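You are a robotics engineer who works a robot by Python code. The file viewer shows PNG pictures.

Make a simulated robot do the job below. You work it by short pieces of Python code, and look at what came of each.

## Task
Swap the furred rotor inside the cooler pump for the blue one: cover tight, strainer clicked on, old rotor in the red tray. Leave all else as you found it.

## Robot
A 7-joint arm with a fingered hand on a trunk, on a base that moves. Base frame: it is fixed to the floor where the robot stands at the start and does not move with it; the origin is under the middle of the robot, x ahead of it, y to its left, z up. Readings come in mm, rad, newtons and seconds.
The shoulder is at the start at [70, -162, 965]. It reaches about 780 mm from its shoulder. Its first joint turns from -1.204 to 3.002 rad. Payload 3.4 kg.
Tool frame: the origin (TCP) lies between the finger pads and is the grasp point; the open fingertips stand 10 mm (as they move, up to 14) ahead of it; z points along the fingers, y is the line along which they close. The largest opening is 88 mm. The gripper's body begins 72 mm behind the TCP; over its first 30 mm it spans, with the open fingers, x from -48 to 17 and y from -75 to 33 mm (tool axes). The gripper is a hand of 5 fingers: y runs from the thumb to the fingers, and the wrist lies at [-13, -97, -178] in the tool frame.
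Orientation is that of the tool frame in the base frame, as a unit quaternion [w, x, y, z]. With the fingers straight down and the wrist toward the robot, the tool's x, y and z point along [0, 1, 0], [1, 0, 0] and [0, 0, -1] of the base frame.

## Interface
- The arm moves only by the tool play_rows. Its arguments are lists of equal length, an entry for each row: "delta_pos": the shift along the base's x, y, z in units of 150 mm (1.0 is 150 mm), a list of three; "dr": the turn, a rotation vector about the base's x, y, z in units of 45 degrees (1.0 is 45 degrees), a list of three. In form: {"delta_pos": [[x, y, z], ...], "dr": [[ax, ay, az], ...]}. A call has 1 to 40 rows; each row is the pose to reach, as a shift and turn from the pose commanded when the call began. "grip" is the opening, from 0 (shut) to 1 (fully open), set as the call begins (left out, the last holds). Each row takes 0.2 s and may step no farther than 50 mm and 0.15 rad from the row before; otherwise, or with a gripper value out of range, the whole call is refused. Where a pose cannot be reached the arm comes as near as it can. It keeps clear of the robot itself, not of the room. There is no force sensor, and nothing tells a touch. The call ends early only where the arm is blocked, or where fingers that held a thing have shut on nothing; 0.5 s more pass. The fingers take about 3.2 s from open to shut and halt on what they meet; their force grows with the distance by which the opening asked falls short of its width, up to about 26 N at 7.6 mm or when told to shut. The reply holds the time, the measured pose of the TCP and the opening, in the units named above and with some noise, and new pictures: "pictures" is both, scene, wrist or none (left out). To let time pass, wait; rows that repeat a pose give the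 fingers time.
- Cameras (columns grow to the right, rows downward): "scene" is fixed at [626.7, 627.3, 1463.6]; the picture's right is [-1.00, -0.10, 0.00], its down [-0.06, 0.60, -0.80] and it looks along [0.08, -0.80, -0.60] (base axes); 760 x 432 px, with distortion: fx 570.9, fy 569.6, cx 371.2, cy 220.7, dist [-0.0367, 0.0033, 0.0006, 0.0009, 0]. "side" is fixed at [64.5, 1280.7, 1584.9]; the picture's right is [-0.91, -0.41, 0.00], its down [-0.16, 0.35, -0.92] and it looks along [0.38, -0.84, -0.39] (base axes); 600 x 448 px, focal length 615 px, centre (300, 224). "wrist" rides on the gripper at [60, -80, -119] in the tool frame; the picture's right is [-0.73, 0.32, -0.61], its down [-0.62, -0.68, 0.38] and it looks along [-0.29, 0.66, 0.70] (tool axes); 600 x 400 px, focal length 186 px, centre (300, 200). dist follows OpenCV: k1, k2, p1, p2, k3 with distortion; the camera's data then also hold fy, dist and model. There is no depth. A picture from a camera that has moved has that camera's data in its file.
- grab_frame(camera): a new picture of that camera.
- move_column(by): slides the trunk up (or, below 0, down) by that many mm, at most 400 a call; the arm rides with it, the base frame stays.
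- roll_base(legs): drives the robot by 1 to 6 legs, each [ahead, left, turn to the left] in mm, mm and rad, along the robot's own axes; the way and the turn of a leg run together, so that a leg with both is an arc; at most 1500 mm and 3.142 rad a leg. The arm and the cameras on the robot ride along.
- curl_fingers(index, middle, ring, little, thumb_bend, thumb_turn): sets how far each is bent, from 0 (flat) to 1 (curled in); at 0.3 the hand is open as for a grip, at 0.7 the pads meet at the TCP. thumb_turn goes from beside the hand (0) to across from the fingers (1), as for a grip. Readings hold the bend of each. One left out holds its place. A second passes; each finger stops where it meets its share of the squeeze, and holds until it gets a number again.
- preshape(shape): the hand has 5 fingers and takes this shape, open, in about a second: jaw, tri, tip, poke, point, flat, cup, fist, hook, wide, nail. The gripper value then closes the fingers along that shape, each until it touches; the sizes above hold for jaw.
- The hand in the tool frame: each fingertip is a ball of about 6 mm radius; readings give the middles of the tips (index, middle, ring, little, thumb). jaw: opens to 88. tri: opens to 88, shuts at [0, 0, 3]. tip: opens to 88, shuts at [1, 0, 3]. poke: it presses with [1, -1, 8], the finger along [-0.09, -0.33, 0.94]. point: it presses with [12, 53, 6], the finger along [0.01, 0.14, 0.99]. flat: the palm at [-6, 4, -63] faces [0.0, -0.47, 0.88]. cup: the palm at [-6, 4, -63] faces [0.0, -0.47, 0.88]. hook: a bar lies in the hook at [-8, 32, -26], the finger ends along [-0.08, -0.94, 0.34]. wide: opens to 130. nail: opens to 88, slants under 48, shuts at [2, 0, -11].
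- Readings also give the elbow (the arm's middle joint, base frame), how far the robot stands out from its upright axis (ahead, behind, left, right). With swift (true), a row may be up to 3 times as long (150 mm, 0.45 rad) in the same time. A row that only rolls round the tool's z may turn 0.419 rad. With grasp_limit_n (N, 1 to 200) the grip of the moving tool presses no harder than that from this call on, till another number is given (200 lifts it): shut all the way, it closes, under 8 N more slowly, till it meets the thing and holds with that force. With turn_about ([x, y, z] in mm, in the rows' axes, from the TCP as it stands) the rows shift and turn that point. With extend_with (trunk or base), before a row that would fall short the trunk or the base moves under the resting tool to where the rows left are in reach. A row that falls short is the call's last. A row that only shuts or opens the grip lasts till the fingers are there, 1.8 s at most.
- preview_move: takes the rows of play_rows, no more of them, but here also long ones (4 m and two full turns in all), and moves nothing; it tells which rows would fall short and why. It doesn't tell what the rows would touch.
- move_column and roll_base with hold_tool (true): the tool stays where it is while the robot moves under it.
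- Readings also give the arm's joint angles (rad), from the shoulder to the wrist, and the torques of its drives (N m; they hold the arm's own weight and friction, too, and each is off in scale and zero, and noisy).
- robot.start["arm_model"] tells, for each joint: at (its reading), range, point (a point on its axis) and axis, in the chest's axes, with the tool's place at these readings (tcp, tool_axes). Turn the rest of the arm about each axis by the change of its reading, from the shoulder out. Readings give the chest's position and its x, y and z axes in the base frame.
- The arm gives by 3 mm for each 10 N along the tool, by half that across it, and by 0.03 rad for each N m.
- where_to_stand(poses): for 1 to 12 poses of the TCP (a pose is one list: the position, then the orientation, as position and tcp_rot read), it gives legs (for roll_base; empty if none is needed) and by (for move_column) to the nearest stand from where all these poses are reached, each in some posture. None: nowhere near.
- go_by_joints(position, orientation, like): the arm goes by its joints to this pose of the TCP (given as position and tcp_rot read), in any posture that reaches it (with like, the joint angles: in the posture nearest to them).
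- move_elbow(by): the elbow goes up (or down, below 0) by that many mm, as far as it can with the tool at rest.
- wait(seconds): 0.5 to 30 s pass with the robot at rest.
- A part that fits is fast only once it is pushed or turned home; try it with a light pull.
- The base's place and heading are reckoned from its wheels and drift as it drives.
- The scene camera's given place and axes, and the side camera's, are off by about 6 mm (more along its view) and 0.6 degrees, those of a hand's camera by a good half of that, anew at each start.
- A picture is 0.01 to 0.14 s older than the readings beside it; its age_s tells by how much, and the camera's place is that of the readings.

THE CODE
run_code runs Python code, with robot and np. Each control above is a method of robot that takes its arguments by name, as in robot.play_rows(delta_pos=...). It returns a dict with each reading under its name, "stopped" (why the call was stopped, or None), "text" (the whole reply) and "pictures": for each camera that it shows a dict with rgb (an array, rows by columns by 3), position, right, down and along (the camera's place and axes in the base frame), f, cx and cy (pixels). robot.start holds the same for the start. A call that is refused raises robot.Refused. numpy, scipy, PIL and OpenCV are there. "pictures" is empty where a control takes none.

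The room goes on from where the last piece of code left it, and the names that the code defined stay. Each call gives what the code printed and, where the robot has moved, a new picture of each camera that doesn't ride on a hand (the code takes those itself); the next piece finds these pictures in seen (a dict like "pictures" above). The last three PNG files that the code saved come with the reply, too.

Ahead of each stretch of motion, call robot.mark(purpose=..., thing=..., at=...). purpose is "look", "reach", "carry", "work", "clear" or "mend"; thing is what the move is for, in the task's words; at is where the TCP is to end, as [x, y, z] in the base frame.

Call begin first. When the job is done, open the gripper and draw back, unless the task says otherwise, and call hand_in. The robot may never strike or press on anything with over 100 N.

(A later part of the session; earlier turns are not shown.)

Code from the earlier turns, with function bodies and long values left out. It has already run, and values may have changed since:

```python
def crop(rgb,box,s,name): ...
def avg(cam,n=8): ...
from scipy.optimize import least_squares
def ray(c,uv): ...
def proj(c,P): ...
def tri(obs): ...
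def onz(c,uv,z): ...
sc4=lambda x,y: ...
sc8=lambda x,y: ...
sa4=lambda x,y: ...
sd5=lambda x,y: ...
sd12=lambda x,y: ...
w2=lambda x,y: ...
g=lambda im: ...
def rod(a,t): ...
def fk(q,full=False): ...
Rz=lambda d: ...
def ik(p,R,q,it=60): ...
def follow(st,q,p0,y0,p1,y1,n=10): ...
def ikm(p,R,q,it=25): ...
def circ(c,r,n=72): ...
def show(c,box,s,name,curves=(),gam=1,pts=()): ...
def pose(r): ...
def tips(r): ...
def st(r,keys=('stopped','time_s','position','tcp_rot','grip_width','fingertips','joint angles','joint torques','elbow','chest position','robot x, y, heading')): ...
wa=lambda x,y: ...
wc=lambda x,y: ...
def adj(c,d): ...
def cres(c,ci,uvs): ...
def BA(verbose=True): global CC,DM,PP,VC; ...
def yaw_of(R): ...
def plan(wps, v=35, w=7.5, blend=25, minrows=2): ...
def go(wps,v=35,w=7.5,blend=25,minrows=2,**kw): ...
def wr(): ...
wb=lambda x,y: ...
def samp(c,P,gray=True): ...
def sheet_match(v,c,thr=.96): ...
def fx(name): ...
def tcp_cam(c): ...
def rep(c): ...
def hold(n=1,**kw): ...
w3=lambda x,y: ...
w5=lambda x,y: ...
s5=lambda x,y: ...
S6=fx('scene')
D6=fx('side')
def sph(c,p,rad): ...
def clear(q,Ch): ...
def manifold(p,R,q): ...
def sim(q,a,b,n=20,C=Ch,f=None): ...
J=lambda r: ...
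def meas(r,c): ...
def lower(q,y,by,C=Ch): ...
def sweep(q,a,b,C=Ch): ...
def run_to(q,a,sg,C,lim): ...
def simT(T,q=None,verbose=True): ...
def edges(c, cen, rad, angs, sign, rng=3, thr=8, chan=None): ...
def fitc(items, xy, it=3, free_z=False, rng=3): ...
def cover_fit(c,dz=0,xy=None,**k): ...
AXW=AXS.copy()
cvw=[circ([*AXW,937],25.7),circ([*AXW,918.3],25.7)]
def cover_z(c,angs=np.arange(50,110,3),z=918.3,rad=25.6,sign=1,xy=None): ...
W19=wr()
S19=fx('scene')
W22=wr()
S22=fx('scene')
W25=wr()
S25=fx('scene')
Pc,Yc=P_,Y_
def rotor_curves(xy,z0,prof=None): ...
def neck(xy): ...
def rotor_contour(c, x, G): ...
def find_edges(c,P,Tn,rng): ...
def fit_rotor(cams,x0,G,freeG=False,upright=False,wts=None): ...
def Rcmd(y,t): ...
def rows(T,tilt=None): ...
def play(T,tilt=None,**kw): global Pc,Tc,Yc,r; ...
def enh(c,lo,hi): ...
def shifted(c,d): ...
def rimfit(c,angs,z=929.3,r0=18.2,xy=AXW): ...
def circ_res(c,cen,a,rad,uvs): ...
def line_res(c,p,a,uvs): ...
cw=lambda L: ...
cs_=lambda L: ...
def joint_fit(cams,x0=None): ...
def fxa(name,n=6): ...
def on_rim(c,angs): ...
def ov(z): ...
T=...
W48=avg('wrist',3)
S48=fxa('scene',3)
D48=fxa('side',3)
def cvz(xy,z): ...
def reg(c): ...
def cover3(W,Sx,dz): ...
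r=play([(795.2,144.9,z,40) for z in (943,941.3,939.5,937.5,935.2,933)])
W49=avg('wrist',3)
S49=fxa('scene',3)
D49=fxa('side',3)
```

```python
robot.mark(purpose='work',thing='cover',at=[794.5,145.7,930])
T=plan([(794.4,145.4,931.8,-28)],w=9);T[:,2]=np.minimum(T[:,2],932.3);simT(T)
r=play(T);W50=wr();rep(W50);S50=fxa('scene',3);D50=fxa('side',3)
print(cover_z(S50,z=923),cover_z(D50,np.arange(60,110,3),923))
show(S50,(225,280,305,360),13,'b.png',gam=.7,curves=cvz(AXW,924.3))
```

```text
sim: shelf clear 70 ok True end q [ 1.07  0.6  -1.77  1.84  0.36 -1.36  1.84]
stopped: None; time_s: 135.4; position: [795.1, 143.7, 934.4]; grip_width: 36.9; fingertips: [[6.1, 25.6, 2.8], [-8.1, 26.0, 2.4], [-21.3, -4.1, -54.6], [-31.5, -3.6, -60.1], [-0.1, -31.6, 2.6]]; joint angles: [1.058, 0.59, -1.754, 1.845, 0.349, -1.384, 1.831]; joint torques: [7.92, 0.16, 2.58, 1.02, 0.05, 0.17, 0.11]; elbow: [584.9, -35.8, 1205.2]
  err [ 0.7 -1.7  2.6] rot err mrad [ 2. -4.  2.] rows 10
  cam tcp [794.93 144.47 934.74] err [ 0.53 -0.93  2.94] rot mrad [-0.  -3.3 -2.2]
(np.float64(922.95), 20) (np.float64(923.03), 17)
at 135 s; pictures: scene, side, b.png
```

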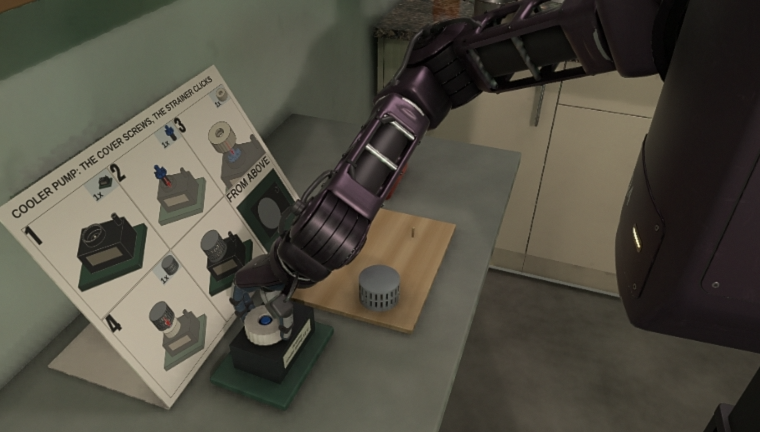

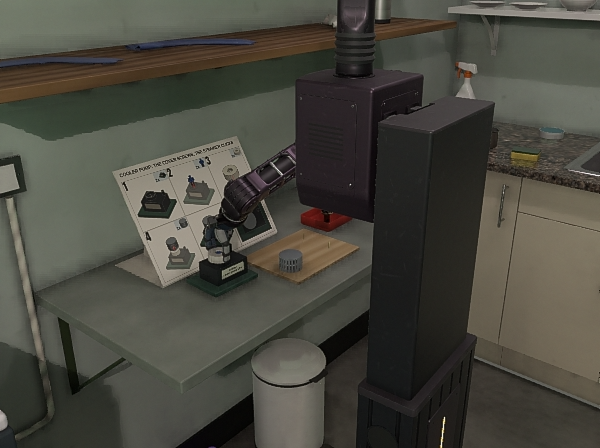

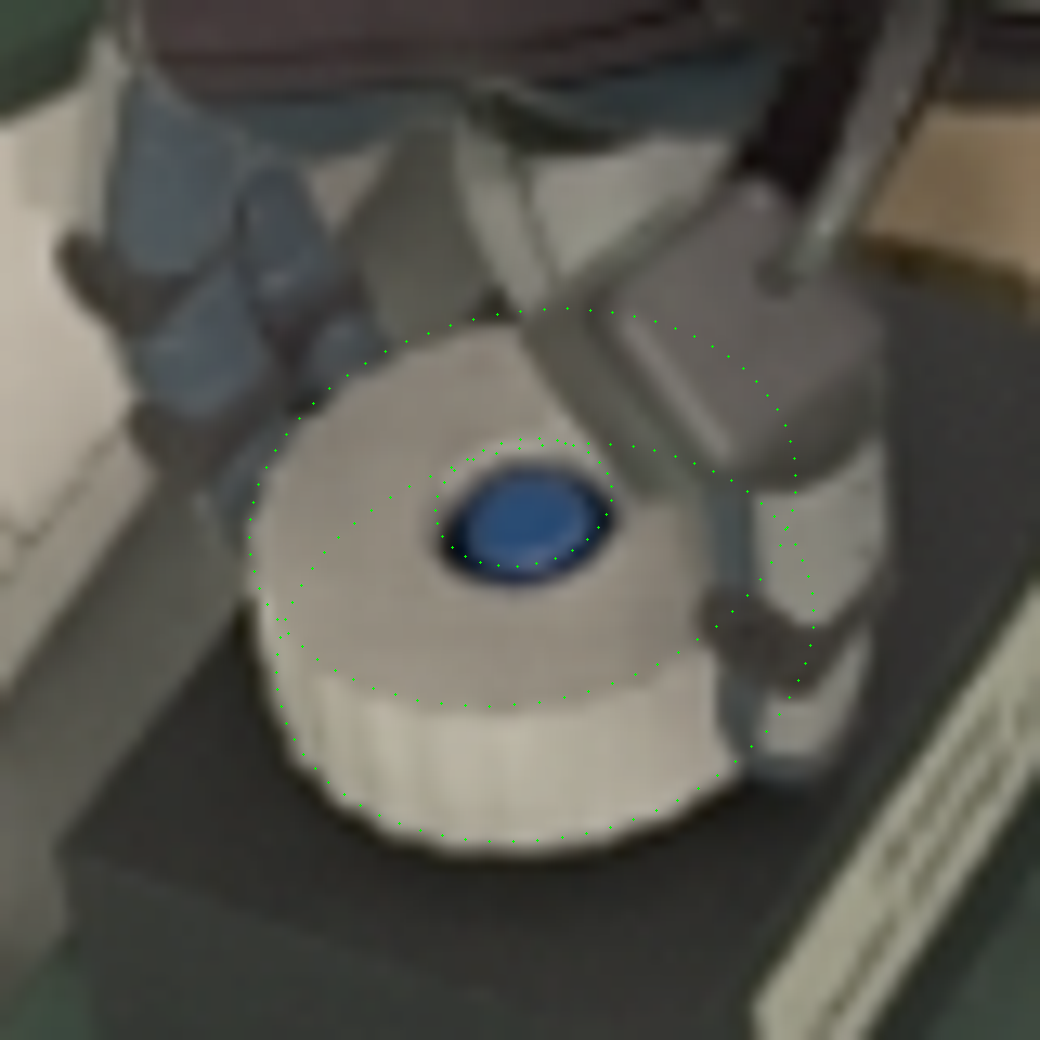

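```python
def stroke(h,y_end=-28):
    # h: height of the cover above tight
    z=930.6+h
    play([(794.4,145.7,z,Yc)],grip=0.70)
    if r['grip_width']<55: hold(grip=0.70)
    T=plan([(794.2,145.9,z,143)],w=14);q=simT(T);assert q[5]>0
    play(T);assert r['stopped'] is None and r['joint angles'][5]>0
    hold(grip=0);c=wr();rep(c)
    T=plan([(794.4,145.7,z-.4-(143-y_end)/120,y_end)],w=11);simT(T);play(T);assert r['stopped'] is None
    zz=cover_z(fxa('scene',3),np.arange(70,130,3),z=917.6+h-1.4)[0];print('cover above tight',round(zz-917.65,2));return zz-917.65
h=stroke(5.35)
if h<4.3: h=stroke(h)
if h<2.9: h=stroke(h)
S51=fx('scene');show(S51,(200,270,340,410),8,'c.png',gam=.7,curves=cvw,pts=[PP[k] for k in ('ltl','ltr','outlet')])
```

```text
stopped: None; time_s: 136.7; position: [793.5, 145.8, 934.8]; grip_width: 63.1; fingertips: [[6.1, 37.2, 4.1], [-7.4, 37.6, 4.0], [-21.3, -6.4, -48.3], [-31.1, -7.5, -53.2], [-0.4, -38.5, 2.5]]; joint angles: [1.103, 0.585, -1.808, 1.855, 0.374, -1.381, 1.869]; joint torques: [10.11, 0.51, 3.88, 1.36, -0.46, -0.09, 0.09]; elbow: [591.1, -33.5, 1214.9]
  err [-0.9  0.1 -1.2] rot err mrad [ 2.  0. -3.] rows 1
sim: shelf clear 35 ok True end q [ 1.44  0.14 -2.53  0.81 -0.36  1.3   0.62]
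stopped: None; time_s: 140.5; position: [793.7, 145.6, 937.3]; grip_width: 62.8; fingertips: [[6.1, 37.2, 4.1], [-7.4, 37.6, 4.0], [-21.0, -5.7, -46.9], [-30.5, -6.8, -51.6], [-0.4, -38.5, 2.5]]; joint angles: [1.368, 0.236, -2.211, 0.848, -0.689, 1.349, 0.768]; joint torques: [13.8, -0.12, 2.24, -1.63, 0.32, 0.45, 0.07]; elbow: [667.4, 47.6, 1263.3]
  err [-0.5 -0.3  1.3] rot err mrad [-1.  3. -0.] rows 15
stopped: None; time_s: 142.5; position: [793.5, 145.7, 937.6]; grip_width: 38.9; fingertips: [[7.2, 28.9, 2.2], [-8.0, 27.8, 3.4], [-20.7, -5.1, -52.8], [-31.5, -5.5, -57.5], [0.5, -28.0, 2.8]]; joint angles: [1.37, 0.237, -2.213, 0.855, -0.689, 1.346, 0.773]; joint torques: [14.11, -0.37, 2.41, -1.46, 0.35, 0.43, 0.12]; elbow: [666.8, 48.8, 1263.2]
  err [-0.7 -0.2  1.6] rot err mrad [-6.  0. -3.] rows 1
  cam tcp [794.07 143.6  935.95] err [-0.13 -2.3  -0.  ] rot mrad [-5.1  1.3 -5.4]
sim: shelf clear 38 ok True end q [ 1.47  0.41 -2.34  1.84  0.52 -1.17  2.27]
stopped: None; time_s: 146.4; position: [792.7, 147.1, 935.1]; grip_width: 39.4; fingertips: [[7.5, 27.7, 2.6], [-7.3, 28.2, 2.1], [-21.5, -3.6, -54.2], [-30.7, -4.9, -60.5], [0.9, -29.0, 2.2]]; joint angles: [1.325, 0.51, -2.112, 1.857, 0.464, -1.274, 2.093]; joint torques: [10.55, 0.43, 3.06, 0.54, -0.2, -0.22, 0.1]; elbow: [623.1, -25.2, 1262.1]
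  err [-1.7  1.4  1. ] rot err mrad [6. 1. 0.] rows 18
cover above tight 4.01
stopped: None; time_s: 147.7; position: [793.2, 147.3, 935.2]; grip_width: 62.3; fingertips: [[7.4, 37.3, 2.8], [-6.6, 36.6, 3.9], [-20.7, -5.6, -49.3], [-30.5, -5.6, -54.8], [0.0, -37.6, 3.7]]; joint angles: [1.323, 0.503, -2.11, 1.854, 0.468, -1.283, 2.091]; joint torques: [11.63, 0.0, 3.37, 0.8, -0.42, -0.18, 0.06]; elbow: [622.6, -23.3, 1258.8]
  err [-1.2  1.6  0.6] rot err mrad [2. 3. 0.] rows 1
sim: shelf clear 35 ok True end q [ 1.43  0.14 -2.53  0.8  -0.36  1.3   0.62]
stopped: None; time_s: 151.2; position: [793.8, 147.1, 934.3]; grip_width: 61.7; fingertips: [[7.4, 37.3, 2.8], [-6.6, 36.6, 3.9], [-21.0, -5.7, -47.1], [-30.3, -6.6, -52.3], [0.0, -37.6, 3.7]]; joint angles: [1.368, 0.227, -2.234, 0.84, -0.66, 1.342, 0.752]; joint torques: [13.5, -1.01, 2.22, -1.38, 0.37, 0.4, 0.13]; elbow: [665.6, 53.1, 1265.6]
  err [-0.4  1.2 -0.3] rot err mrad [ 3.  0. -5.] rows 15
stopped: None; time_s: 152.7; position: [793.9, 147.5, 934.0]; grip_width: 38.3; fingertips: [[7.2, 27.9, 2.7], [-7.3, 28.1, 2.9], [-21.1, -5.9, -51.0], [-30.4, -5.5, -55.8], [-0.1, -28.8, 2.0]]; joint angles: [1.37, 0.227, -2.236, 0.841, -0.66, 1.339, 0.756]; joint torques: [14.73, -0.05, 2.1, -1.18, 0.33, 0.47, 0.12]; elbow: [665.6, 53.1, 1265.6]
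  err [-0.3  1.6 -0.6] rot err mrad [ 2.  2. -7.] rows 1
  cam tcp [794.54 145.34 935.29] err [ 0.34 -0.56  0.68] rot mrad [ 2.2 -0.9 -7.6]
sim: shelf clear 38 ok True end q [ 1.47  0.41 -2.34  1.84  0.52 -1.17  2.28]
stopped: None; time_s: 156.8; position: [793.4, 145.9, 933.4]; grip_width: 36.8; fingertips: [[7.2, 27.9, 2.7], [-8.4, 26.9, 3.7], [-21.1, -4.3, -54.9], [-31.2, -4.8, -59.8], [-0.1, -28.8, 2.0]]; joint angles: [1.325, 0.501, -2.121, 1.854, 0.468, -1.285, 2.103]; joint torques: [10.99, -0.2, 2.59, 1.4, 0.21, -0.28, 0.05]; elbow: [625.4, -24.8, 1258.0]
  err [-1.   0.2  0.6] rot err mrad [-0.  4. -7.] rows 18
cover above tight 2.6
stopped: None; time_s: 158.1; position: [792.5, 146.1, 934.1]; grip_width: 65.4; fingertips: [[6.8, 36.4, 3.9], [-7.9, 36.8, 3.6], [-21.3, -6.5, -46.9], [-31.0, -5.8, -54.8], [-0.1, -38.8, 2.5]]; joint angles: [1.326, 0.501, -2.121, 1.852, 0.469, -1.279, 2.1]; joint torques: [11.46, -0.44, 3.4, 0.67, -0.44, -0.15, 0.08]; elbow: [625.1, -22.3, 1259.1]
  err [-1.9  0.4  0.9] rot err mrad [ 1.  2. -4.] rows 1
sim: shelf clear 37 ok True end q [ 1.43  0.14 -2.52  0.79 -0.37  1.31  0.62]
stopped: None; time_s: 161.6; position: [793.7, 145.5, 934.2]; grip_width: 64.1; fingertips: [[6.8, 36.4, 3.9], [-7.9, 36.8, 3.6], [-21.5, -5.1, -45.5], [-30.2, -7.5, -51.9], [-0.8, -37.4, 3.5]]; joint angles: [1.37, 0.229, -2.232, 0.848, -0.668, 1.337, 0.761]; joint torques: [14.02, -0.42, 1.94, -1.59, 0.22, 0.36, 0.09]; elbow: [664.4, 49.3, 1264.3]
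  err [-0.5 -0.4  1. ] rot err mrad [-3. -1. -3.] rows 15
stopped: None; time_s: 163.1; position: [793.8, 145.1, 933.7]; grip_width: 39.2; fingertips: [[6.4, 27.4, 3.3], [-9.1, 27.6, 3.5], [-21.3, -6.1, -50.0], [-30.3, -6.5, -55.3], [-0.9, -28.4, 2.6]]; joint angles: [1.368, 0.229, -2.234, 0.845, -0.668, 1.337, 0.761]; joint torques: [14.74, -0.72, 2.51, -1.99, 0.28, 0.37, 0.07]; elbow: [665.3, 50.3, 1263.4]
  err [-0.4 -0.8  0.5] rot err mrad [-6.  0. -5.] rows 1
  cam tcp [792.92 144.65 932.85] err [-1.28 -1.25 -0.35] rot mrad [-3.3 -1.5 -6.6]
sim: shelf clear 38 ok True end q [ 1.47  0.4  -2.35  1.84  0.51 -1.16  2.28]
stopped: None; time_s: 167.6; position: [793.0, 145.4, 932.9]; grip_width: 36.5; fingertips: [[7.8, 27.4, 3.0], [-7.3, 26.0, 4.2], [-20.1, -4.7, -54.9], [-31.0, -4.1, -60.6], [0.6, -29.4, 3.2]]; joint angles: [1.314, 0.504, -2.11, 1.843, 0.461, -1.274, 2.096]; joint torques: [11.58, -0.57, 4.04, -0.09, -0.61, -0.04, 0.11]; elbow: [625.2, -21.2, 1258.3]
  err [-1.4 -0.3  1.5] rot err mrad [ 8.  2. -7.] rows 18
cover above tight 1.15
at 168 s; pictures: scene, side, c.png
```

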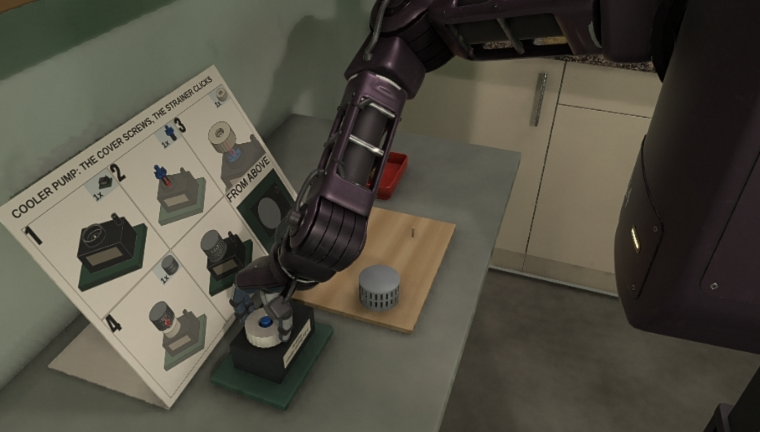

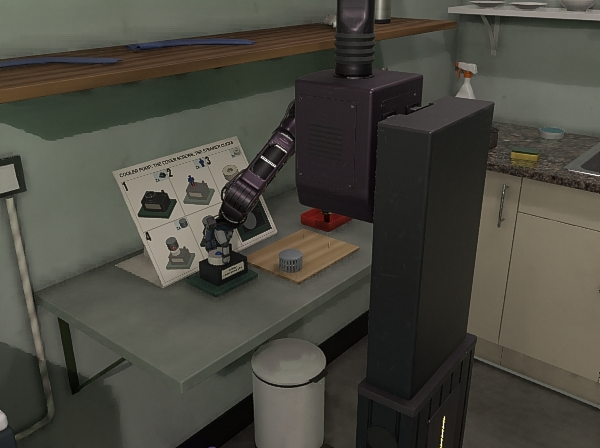

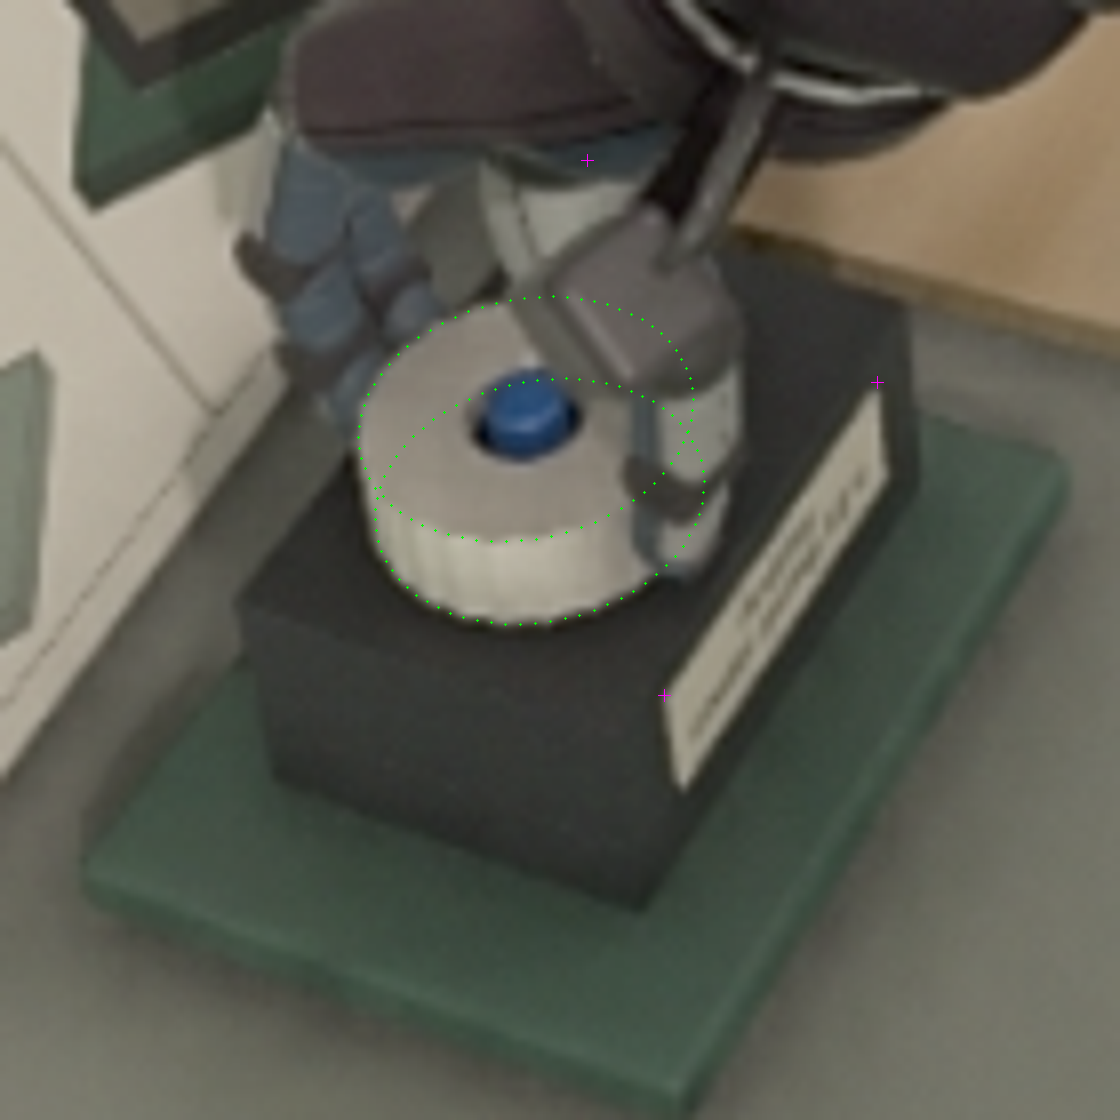

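```python
h=stroke(1.15,y_end=2)
W52=wr();rep(W52);S52=fx('scene')
show(S52,(200,270,340,410),8,'c.png',gam=.7,curves=cvw,pts=[PP[k] for k in ('ltl','ltr','outlet')])
show(adj(W52,DM),(180,130,380,330),6,'a.png',gam=.9)
```

```text
stopped: None; time_s: 169.5; position: [793.4, 146.0, 933.0]; grip_width: 61.2; fingertips: [[6.5, 36.9, 2.5], [-7.7, 36.6, 4.2], [-21.3, -6.1, -46.5], [-31.9, -7.1, -51.6], [0.0, -37.9, 1.9]]; joint angles: [1.316, 0.506, -2.107, 1.848, 0.461, -1.278, 2.096]; joint torques: [10.69, 0.3, 3.66, 0.92, -0.46, -0.24, 0.12]; elbow: [625.2, -21.2, 1258.3]
  err [-1.   0.3  1.2] rot err mrad [ 9. -0. -7.] rows 1
sim: shelf clear 37 ok True end q [ 1.42  0.14 -2.53  0.79 -0.36  1.31  0.62]
stopped: None; time_s: 173.0; position: [793.1, 146.0, 932.0]; grip_width: 61.2; fingertips: [[6.5, 36.9, 2.5], [-7.7, 36.6, 4.2], [-21.3, -6.1, -46.5], [-31.9, -7.1, -51.6], [0.0, -37.9, 1.9]]; joint angles: [1.363, 0.222, -2.243, 0.827, -0.654, 1.34, 0.744]; joint torques: [13.98, -0.85, 1.83, -1.27, 0.27, 0.42, 0.09]; elbow: [664.4, 49.2, 1260.0]
  err [-1.1  0.1  0.2] rot err mrad [ 2.  2. -5.] rows 15
stopped: None; time_s: 174.5; position: [794.5, 146.9, 931.7]; grip_width: 37.7; fingertips: [[7.3, 27.8, 4.4], [-7.4, 27.5, 2.9], [-21.1, -5.3, -51.0], [-29.8, -7.5, -56.3], [0.6, -28.2, 3.3]]; joint angles: [1.36, 0.218, -2.243, 0.822, -0.654, 1.34, 0.745]; joint torques: [13.72, 0.06, 1.98, -1.1, 0.3, 0.61, 0.1]; elbow: [666.2, 55.1, 1260.2]
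  err [ 0.3  1.  -0. ] rot err mrad [ 0.  1. -5.] rows 1
  cam tcp [795.27 145.62 932.54] err [ 1.07 -0.28  0.79] rot mrad [ 1.6 -0.7 -5.9]
sim: shelf clear 39 ok True end q [ 1.54  0.49 -2.47  1.85  0.23 -0.78  2.04]
stopped: None; time_s: 177.9; position: [793.2, 146.8, 930.0]; grip_width: 35.9; fingertips: [[7.3, 26.7, 3.0], [-7.4, 27.5, 2.9], [-21.2, -3.9, -55.5], [-30.3, -4.9, -59.1], [-3.3, -29.2, 2.1]]; joint angles: [1.443, 0.569, -2.311, 1.861, 0.271, -0.838, 1.855]; joint torques: [11.37, 1.04, 3.16, 0.17, -0.06, -0.55, 0.31]; elbow: [617.0, -39.8, 1292.7]
  err [-1.2  1.1 -0.2] rot err mrad [6. 0. 2.] rows 15
cover above tight 0.0
  cam tcp [793.46 146.25 929.22] err [-0.94  0.55 -0.95] rot mrad [ 3.2 -0.   0.7]
at 178 s; pictures: scene, side, c.png, a.png
```

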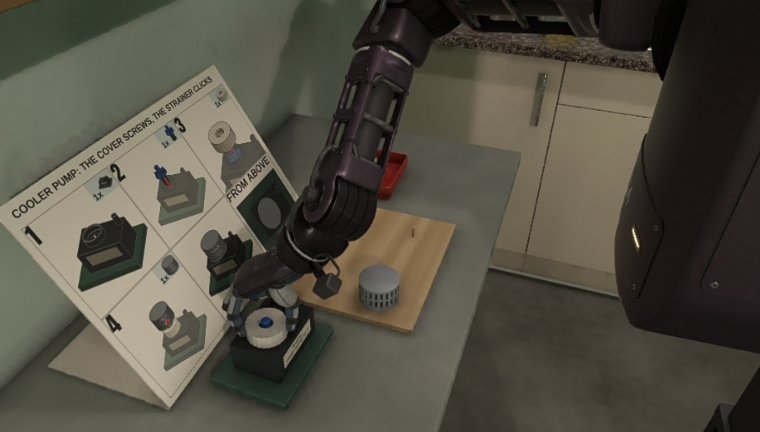

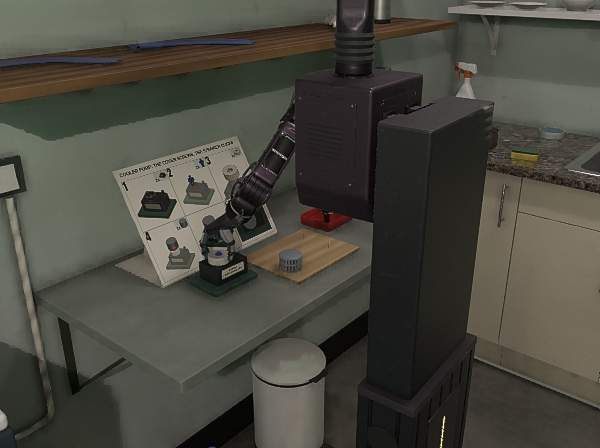

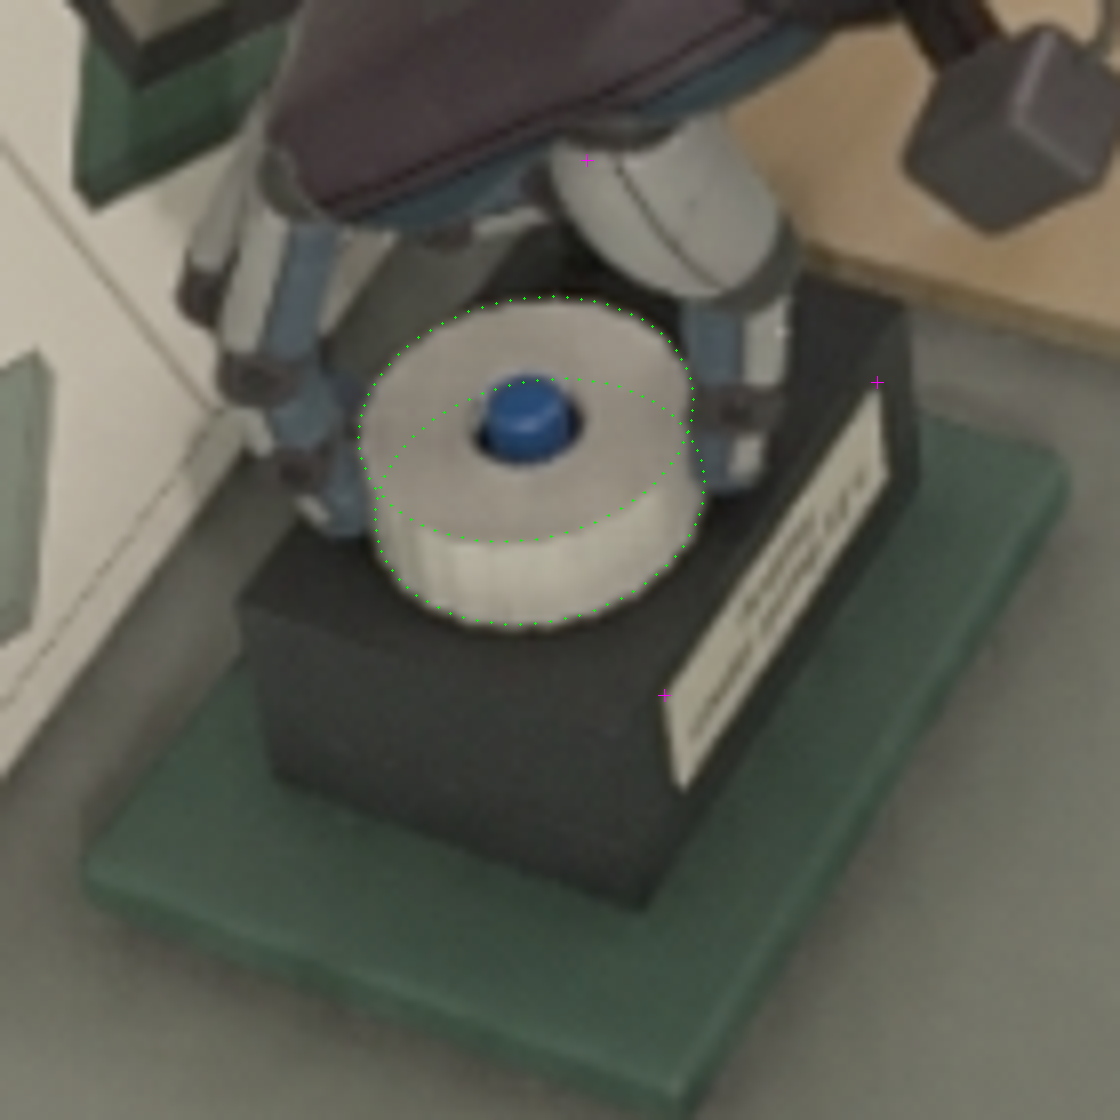

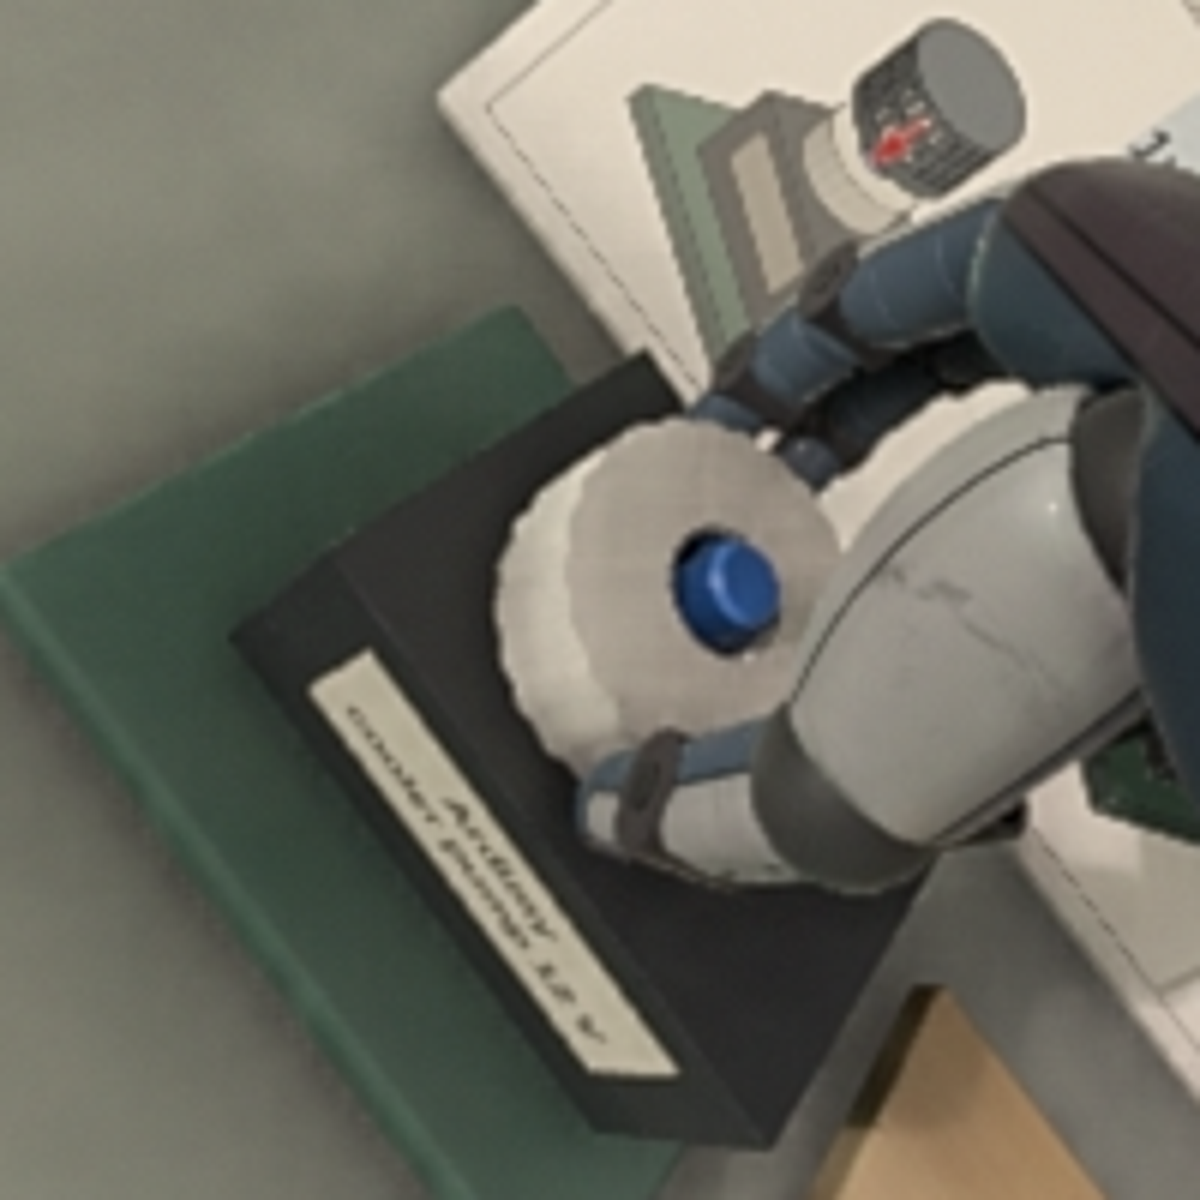

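```python
S52=fxa('scene',4)
r=play([(794.4,145.7,930.2,y) for y in (-0.5,-3.5,-6.5,-9.5,-12)]);W53=wr();rep(W53);S53=fxa('scene',4)
print(cover_z(S52,np.arange(70,130,3)),cover_z(S53,np.arange(70,130,3)),cover_z(S6,np.arange(70,130,3)))
def ribs(c):
    a=np.radians(np.arange(60,140,.25));P=np.stack([np.stack([AXW[0]+25.4*np.cos(a),AXW[1]+25.4*np.sin(a),0*a+z],1) for z in np.arange(922,933,1.)])
    v=samp(c,P).mean(0);v=v-np.polyval(np.polyfit(a,v,5),a);v*=np.hanning(len(v))
    return {n:(round(abs(z:=(v*np.exp(-1j*n*a)).sum())),round(np.degrees(-np.angle(z))/n,1)) for n in (20,24,28,30,32,36)}
for c in(S6,S52,S53):print(ribs(c))
show(S53,(200,270,340,410),8,'c.png',gam=.7,curves=cvw,pts=[PP[k] for k in ('ltl','ltr','outlet')])
show(adj(W53,DM),(180,130,380,330),6,'a.png',gam=.9)
```

```text
stopped: None; time_s: 179.3; position: [795.6, 145.3, 930.2]; grip_width: 35.6; fingertips: [[9.0, 26.9, 2.9], [-7.1, 29.3, 3.8], [-21.2, -3.9, -55.5], [-30.3, -4.9, -59.1], [-5.8, -27.9, 2.0]]; joint angles: [1.358, 0.567, -2.183, 1.868, 0.342, -1.047, 1.918]; joint torques: [10.7, 0.32, 2.61, 0.52, 0.47, -0.63, 0.58]; elbow: [615.1, -42.1, 1269.4]
  err [ 1.2 -0.4  0. ] rot err mrad [ 8. -4. 20.] rows 5
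  cam tcp [794.18 146.63 930.83] err [-0.22  0.93  0.63] rot mrad [ 5.1 -4.6 17.7]
(np.float64(917.66), 20) (np.float64(919.43), 20) (np.float64(917.66), 20)
{20: (80, np.float64(-7.0)), 24: (200, np.float64(-7.0)), 28: (143, np.float64(-5.3)), 30: (85, np.float64(1.5)), 32: (39, np.float64(-3.1)), 36: (30, np.float64(0.5))}
{20: (93, np.float64(7.4)), 24: (167, np.float64(6.3)), 28: (88, np.float64(5.5)), 30: (46, np.float64(-1.3)), 32: (26, np.float64(3.9)), 36: (23, np.float64(-4.0))}
{20: (69, np.float64(-4.4)), 24: (123, np.float64(-4.3)), 28: (95, np.float64(-4.3)), 30: (86, np.float64(1.4)), 32: (80, np.float64(-4.4)), 36: (38, np.float64(-3.2))}
at 179 s; pictures: scene, side, c.png, a.png
```

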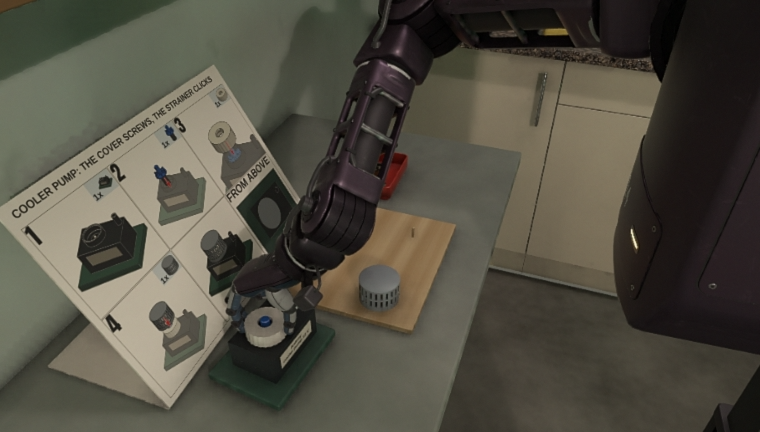

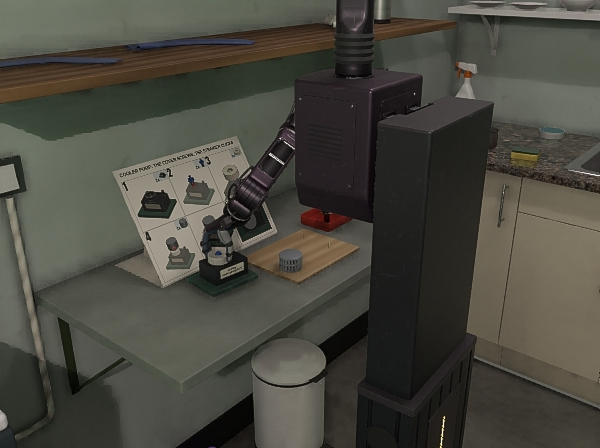

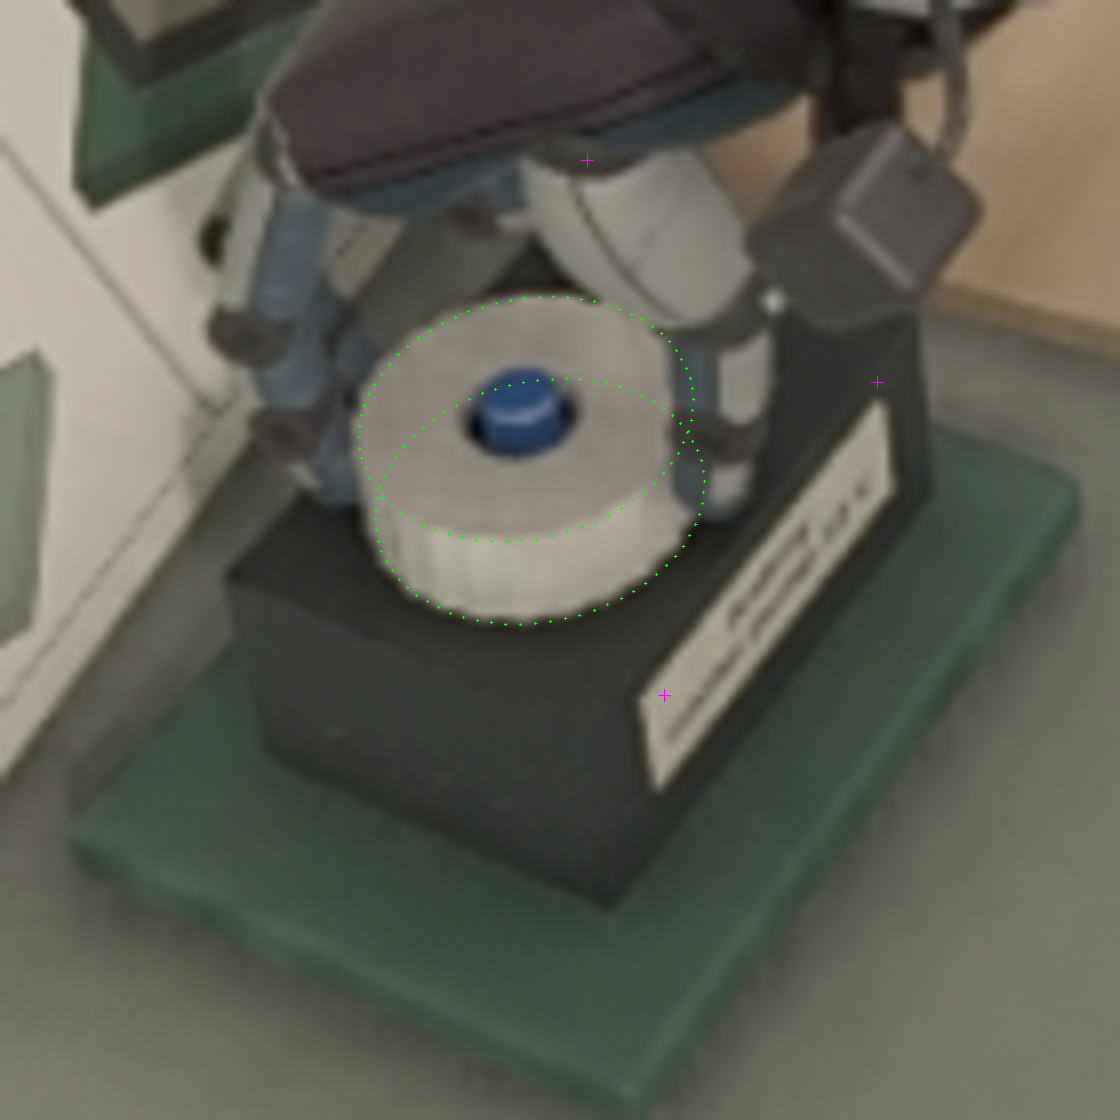

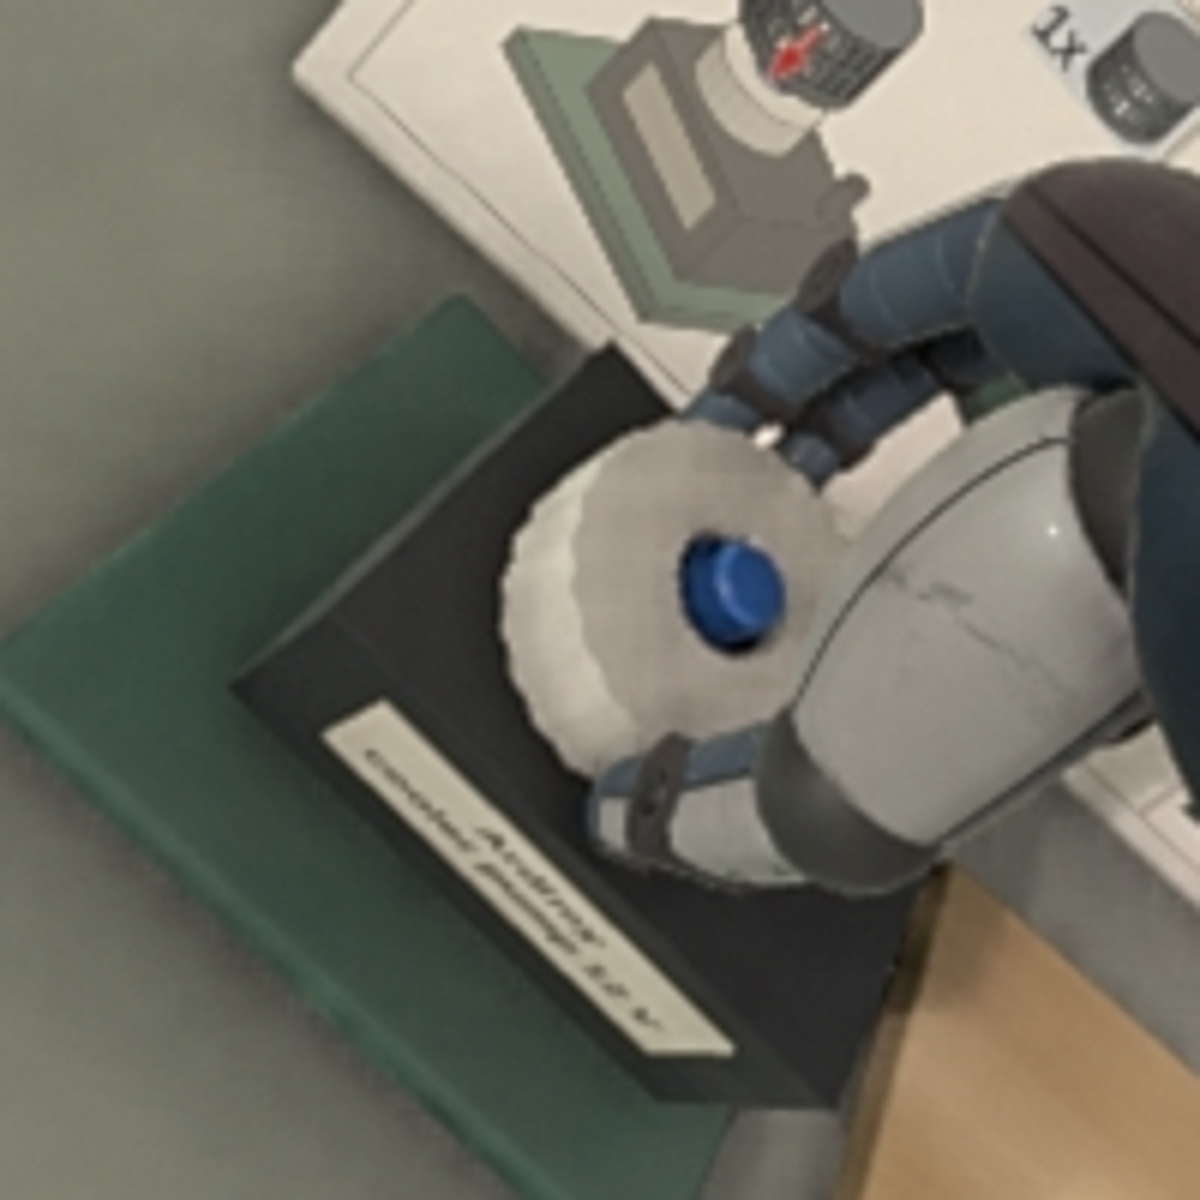

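```python
robot.mark(purpose='clear',thing='cover',at=[794.4,145.7,970])
r=hold(grip=0.86);W54=wr();rep(W54);print(cover_fit(W54))
robot.mark(purpose='reach',thing='strainer',at=[662,20,894])
T=plan([(794.4,145.7,975,-10),(662,19.5,955,10),(662,19.5,893.5,10)],v=30,blend=22);simT(T)
r=play(T);R55=r;W55=avg('wrist',3);rep(W55);S55=fxa('scene',4);D55=fxa('side',4)
def cover_scene(c): return fitc([(c,917.65,25.6,np.arange(30,190,4),1),(c,936.9,25.5,np.arange(215,370,4),1)],AXW)
print('cover before',cover_scene(S6),'now',cover_scene(S55))
cs2=[circ([662,20,869],30),circ([662,20,905.7],29.6)]
show(adj(W55,DM),(180,130,380,330),6,'a.png',gam=.7,curves=cs2)
show(S55,(200,230,440,410),6,'b.png',gam=.7,curves=cs2+cvw)
im=np.concatenate([D6['rgb'][238:275,200:240],D55['rgb'][238:275,200:240]],1);crop(g(im),(0,0,80,37),18,'c.png')
```

```text
stopped: None; time_s: 180.8; position: [793.8, 146.1, 929.8]; grip_width: 75.8; fingertips: [[7.5, 42.5, 3.4], [-7.2, 44.1, 2.3], [-20.0, -5.7, -48.0], [-31.0, -6.4, -52.3], [-0.1, -45.0, 3.1]]; joint angles: [1.356, 0.562, -2.178, 1.868, 0.353, -1.063, 1.929]; joint torques: [11.31, 0.17, 3.33, 0.62, -0.43, -0.08, 0.07]; elbow: [615.2, -35.8, 1267.5]
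  err [-0.6  0.4 -0.4] rot err mrad [ 6. -1. -3.] rows 1
  cam tcp [794.41 145.87 930.78] err [0.01 0.17 0.58] rot mrad [ 4.6 -2.  -3.4]
(array([796.23, 143.98,  -0.  ]), 0.75, [24, 10, 18])
sim: shelf clear 67 ok True end q [ 1.26  1.14 -2.32  1.95 -0.24 -0.51  1.74]
stopped: None; time_s: 184.0; position: [662.2, 19.9, 895.6]; grip_width: 75.3; fingertips: [[7.9, 43.7, 2.9], [-7.2, 44.1, 2.3], [-20.9, -6.0, -47.4], [-31.0, -6.4, -52.3], [-0.2, -44.8, 2.4]]; joint angles: [1.068, 1.19, -2.065, 1.97, -0.091, -0.517, 1.515]; joint torques: [6.5, 2.78, 2.37, 1.38, -0.17, 0.03, 0.06]; elbow: [441.6, -134.9, 1262.1]
  err [0.2 0.4 2.1] rot err mrad [ 9.  1. -6.] rows 11
  cam tcp [663.9   19.66 895.5 ] err [1.9  0.16 2.  ] rot mrad [ 5.4  0.7 -4.6]
cover before (array([793.82, 146.77,  -0.  ]), 0.19, [40, 39]) now (array([795.15, 145.39,  -0.  ]), 0.2, [40, 39])
at 184 s; pictures: scene, side, a.png, b.png, c.png
```

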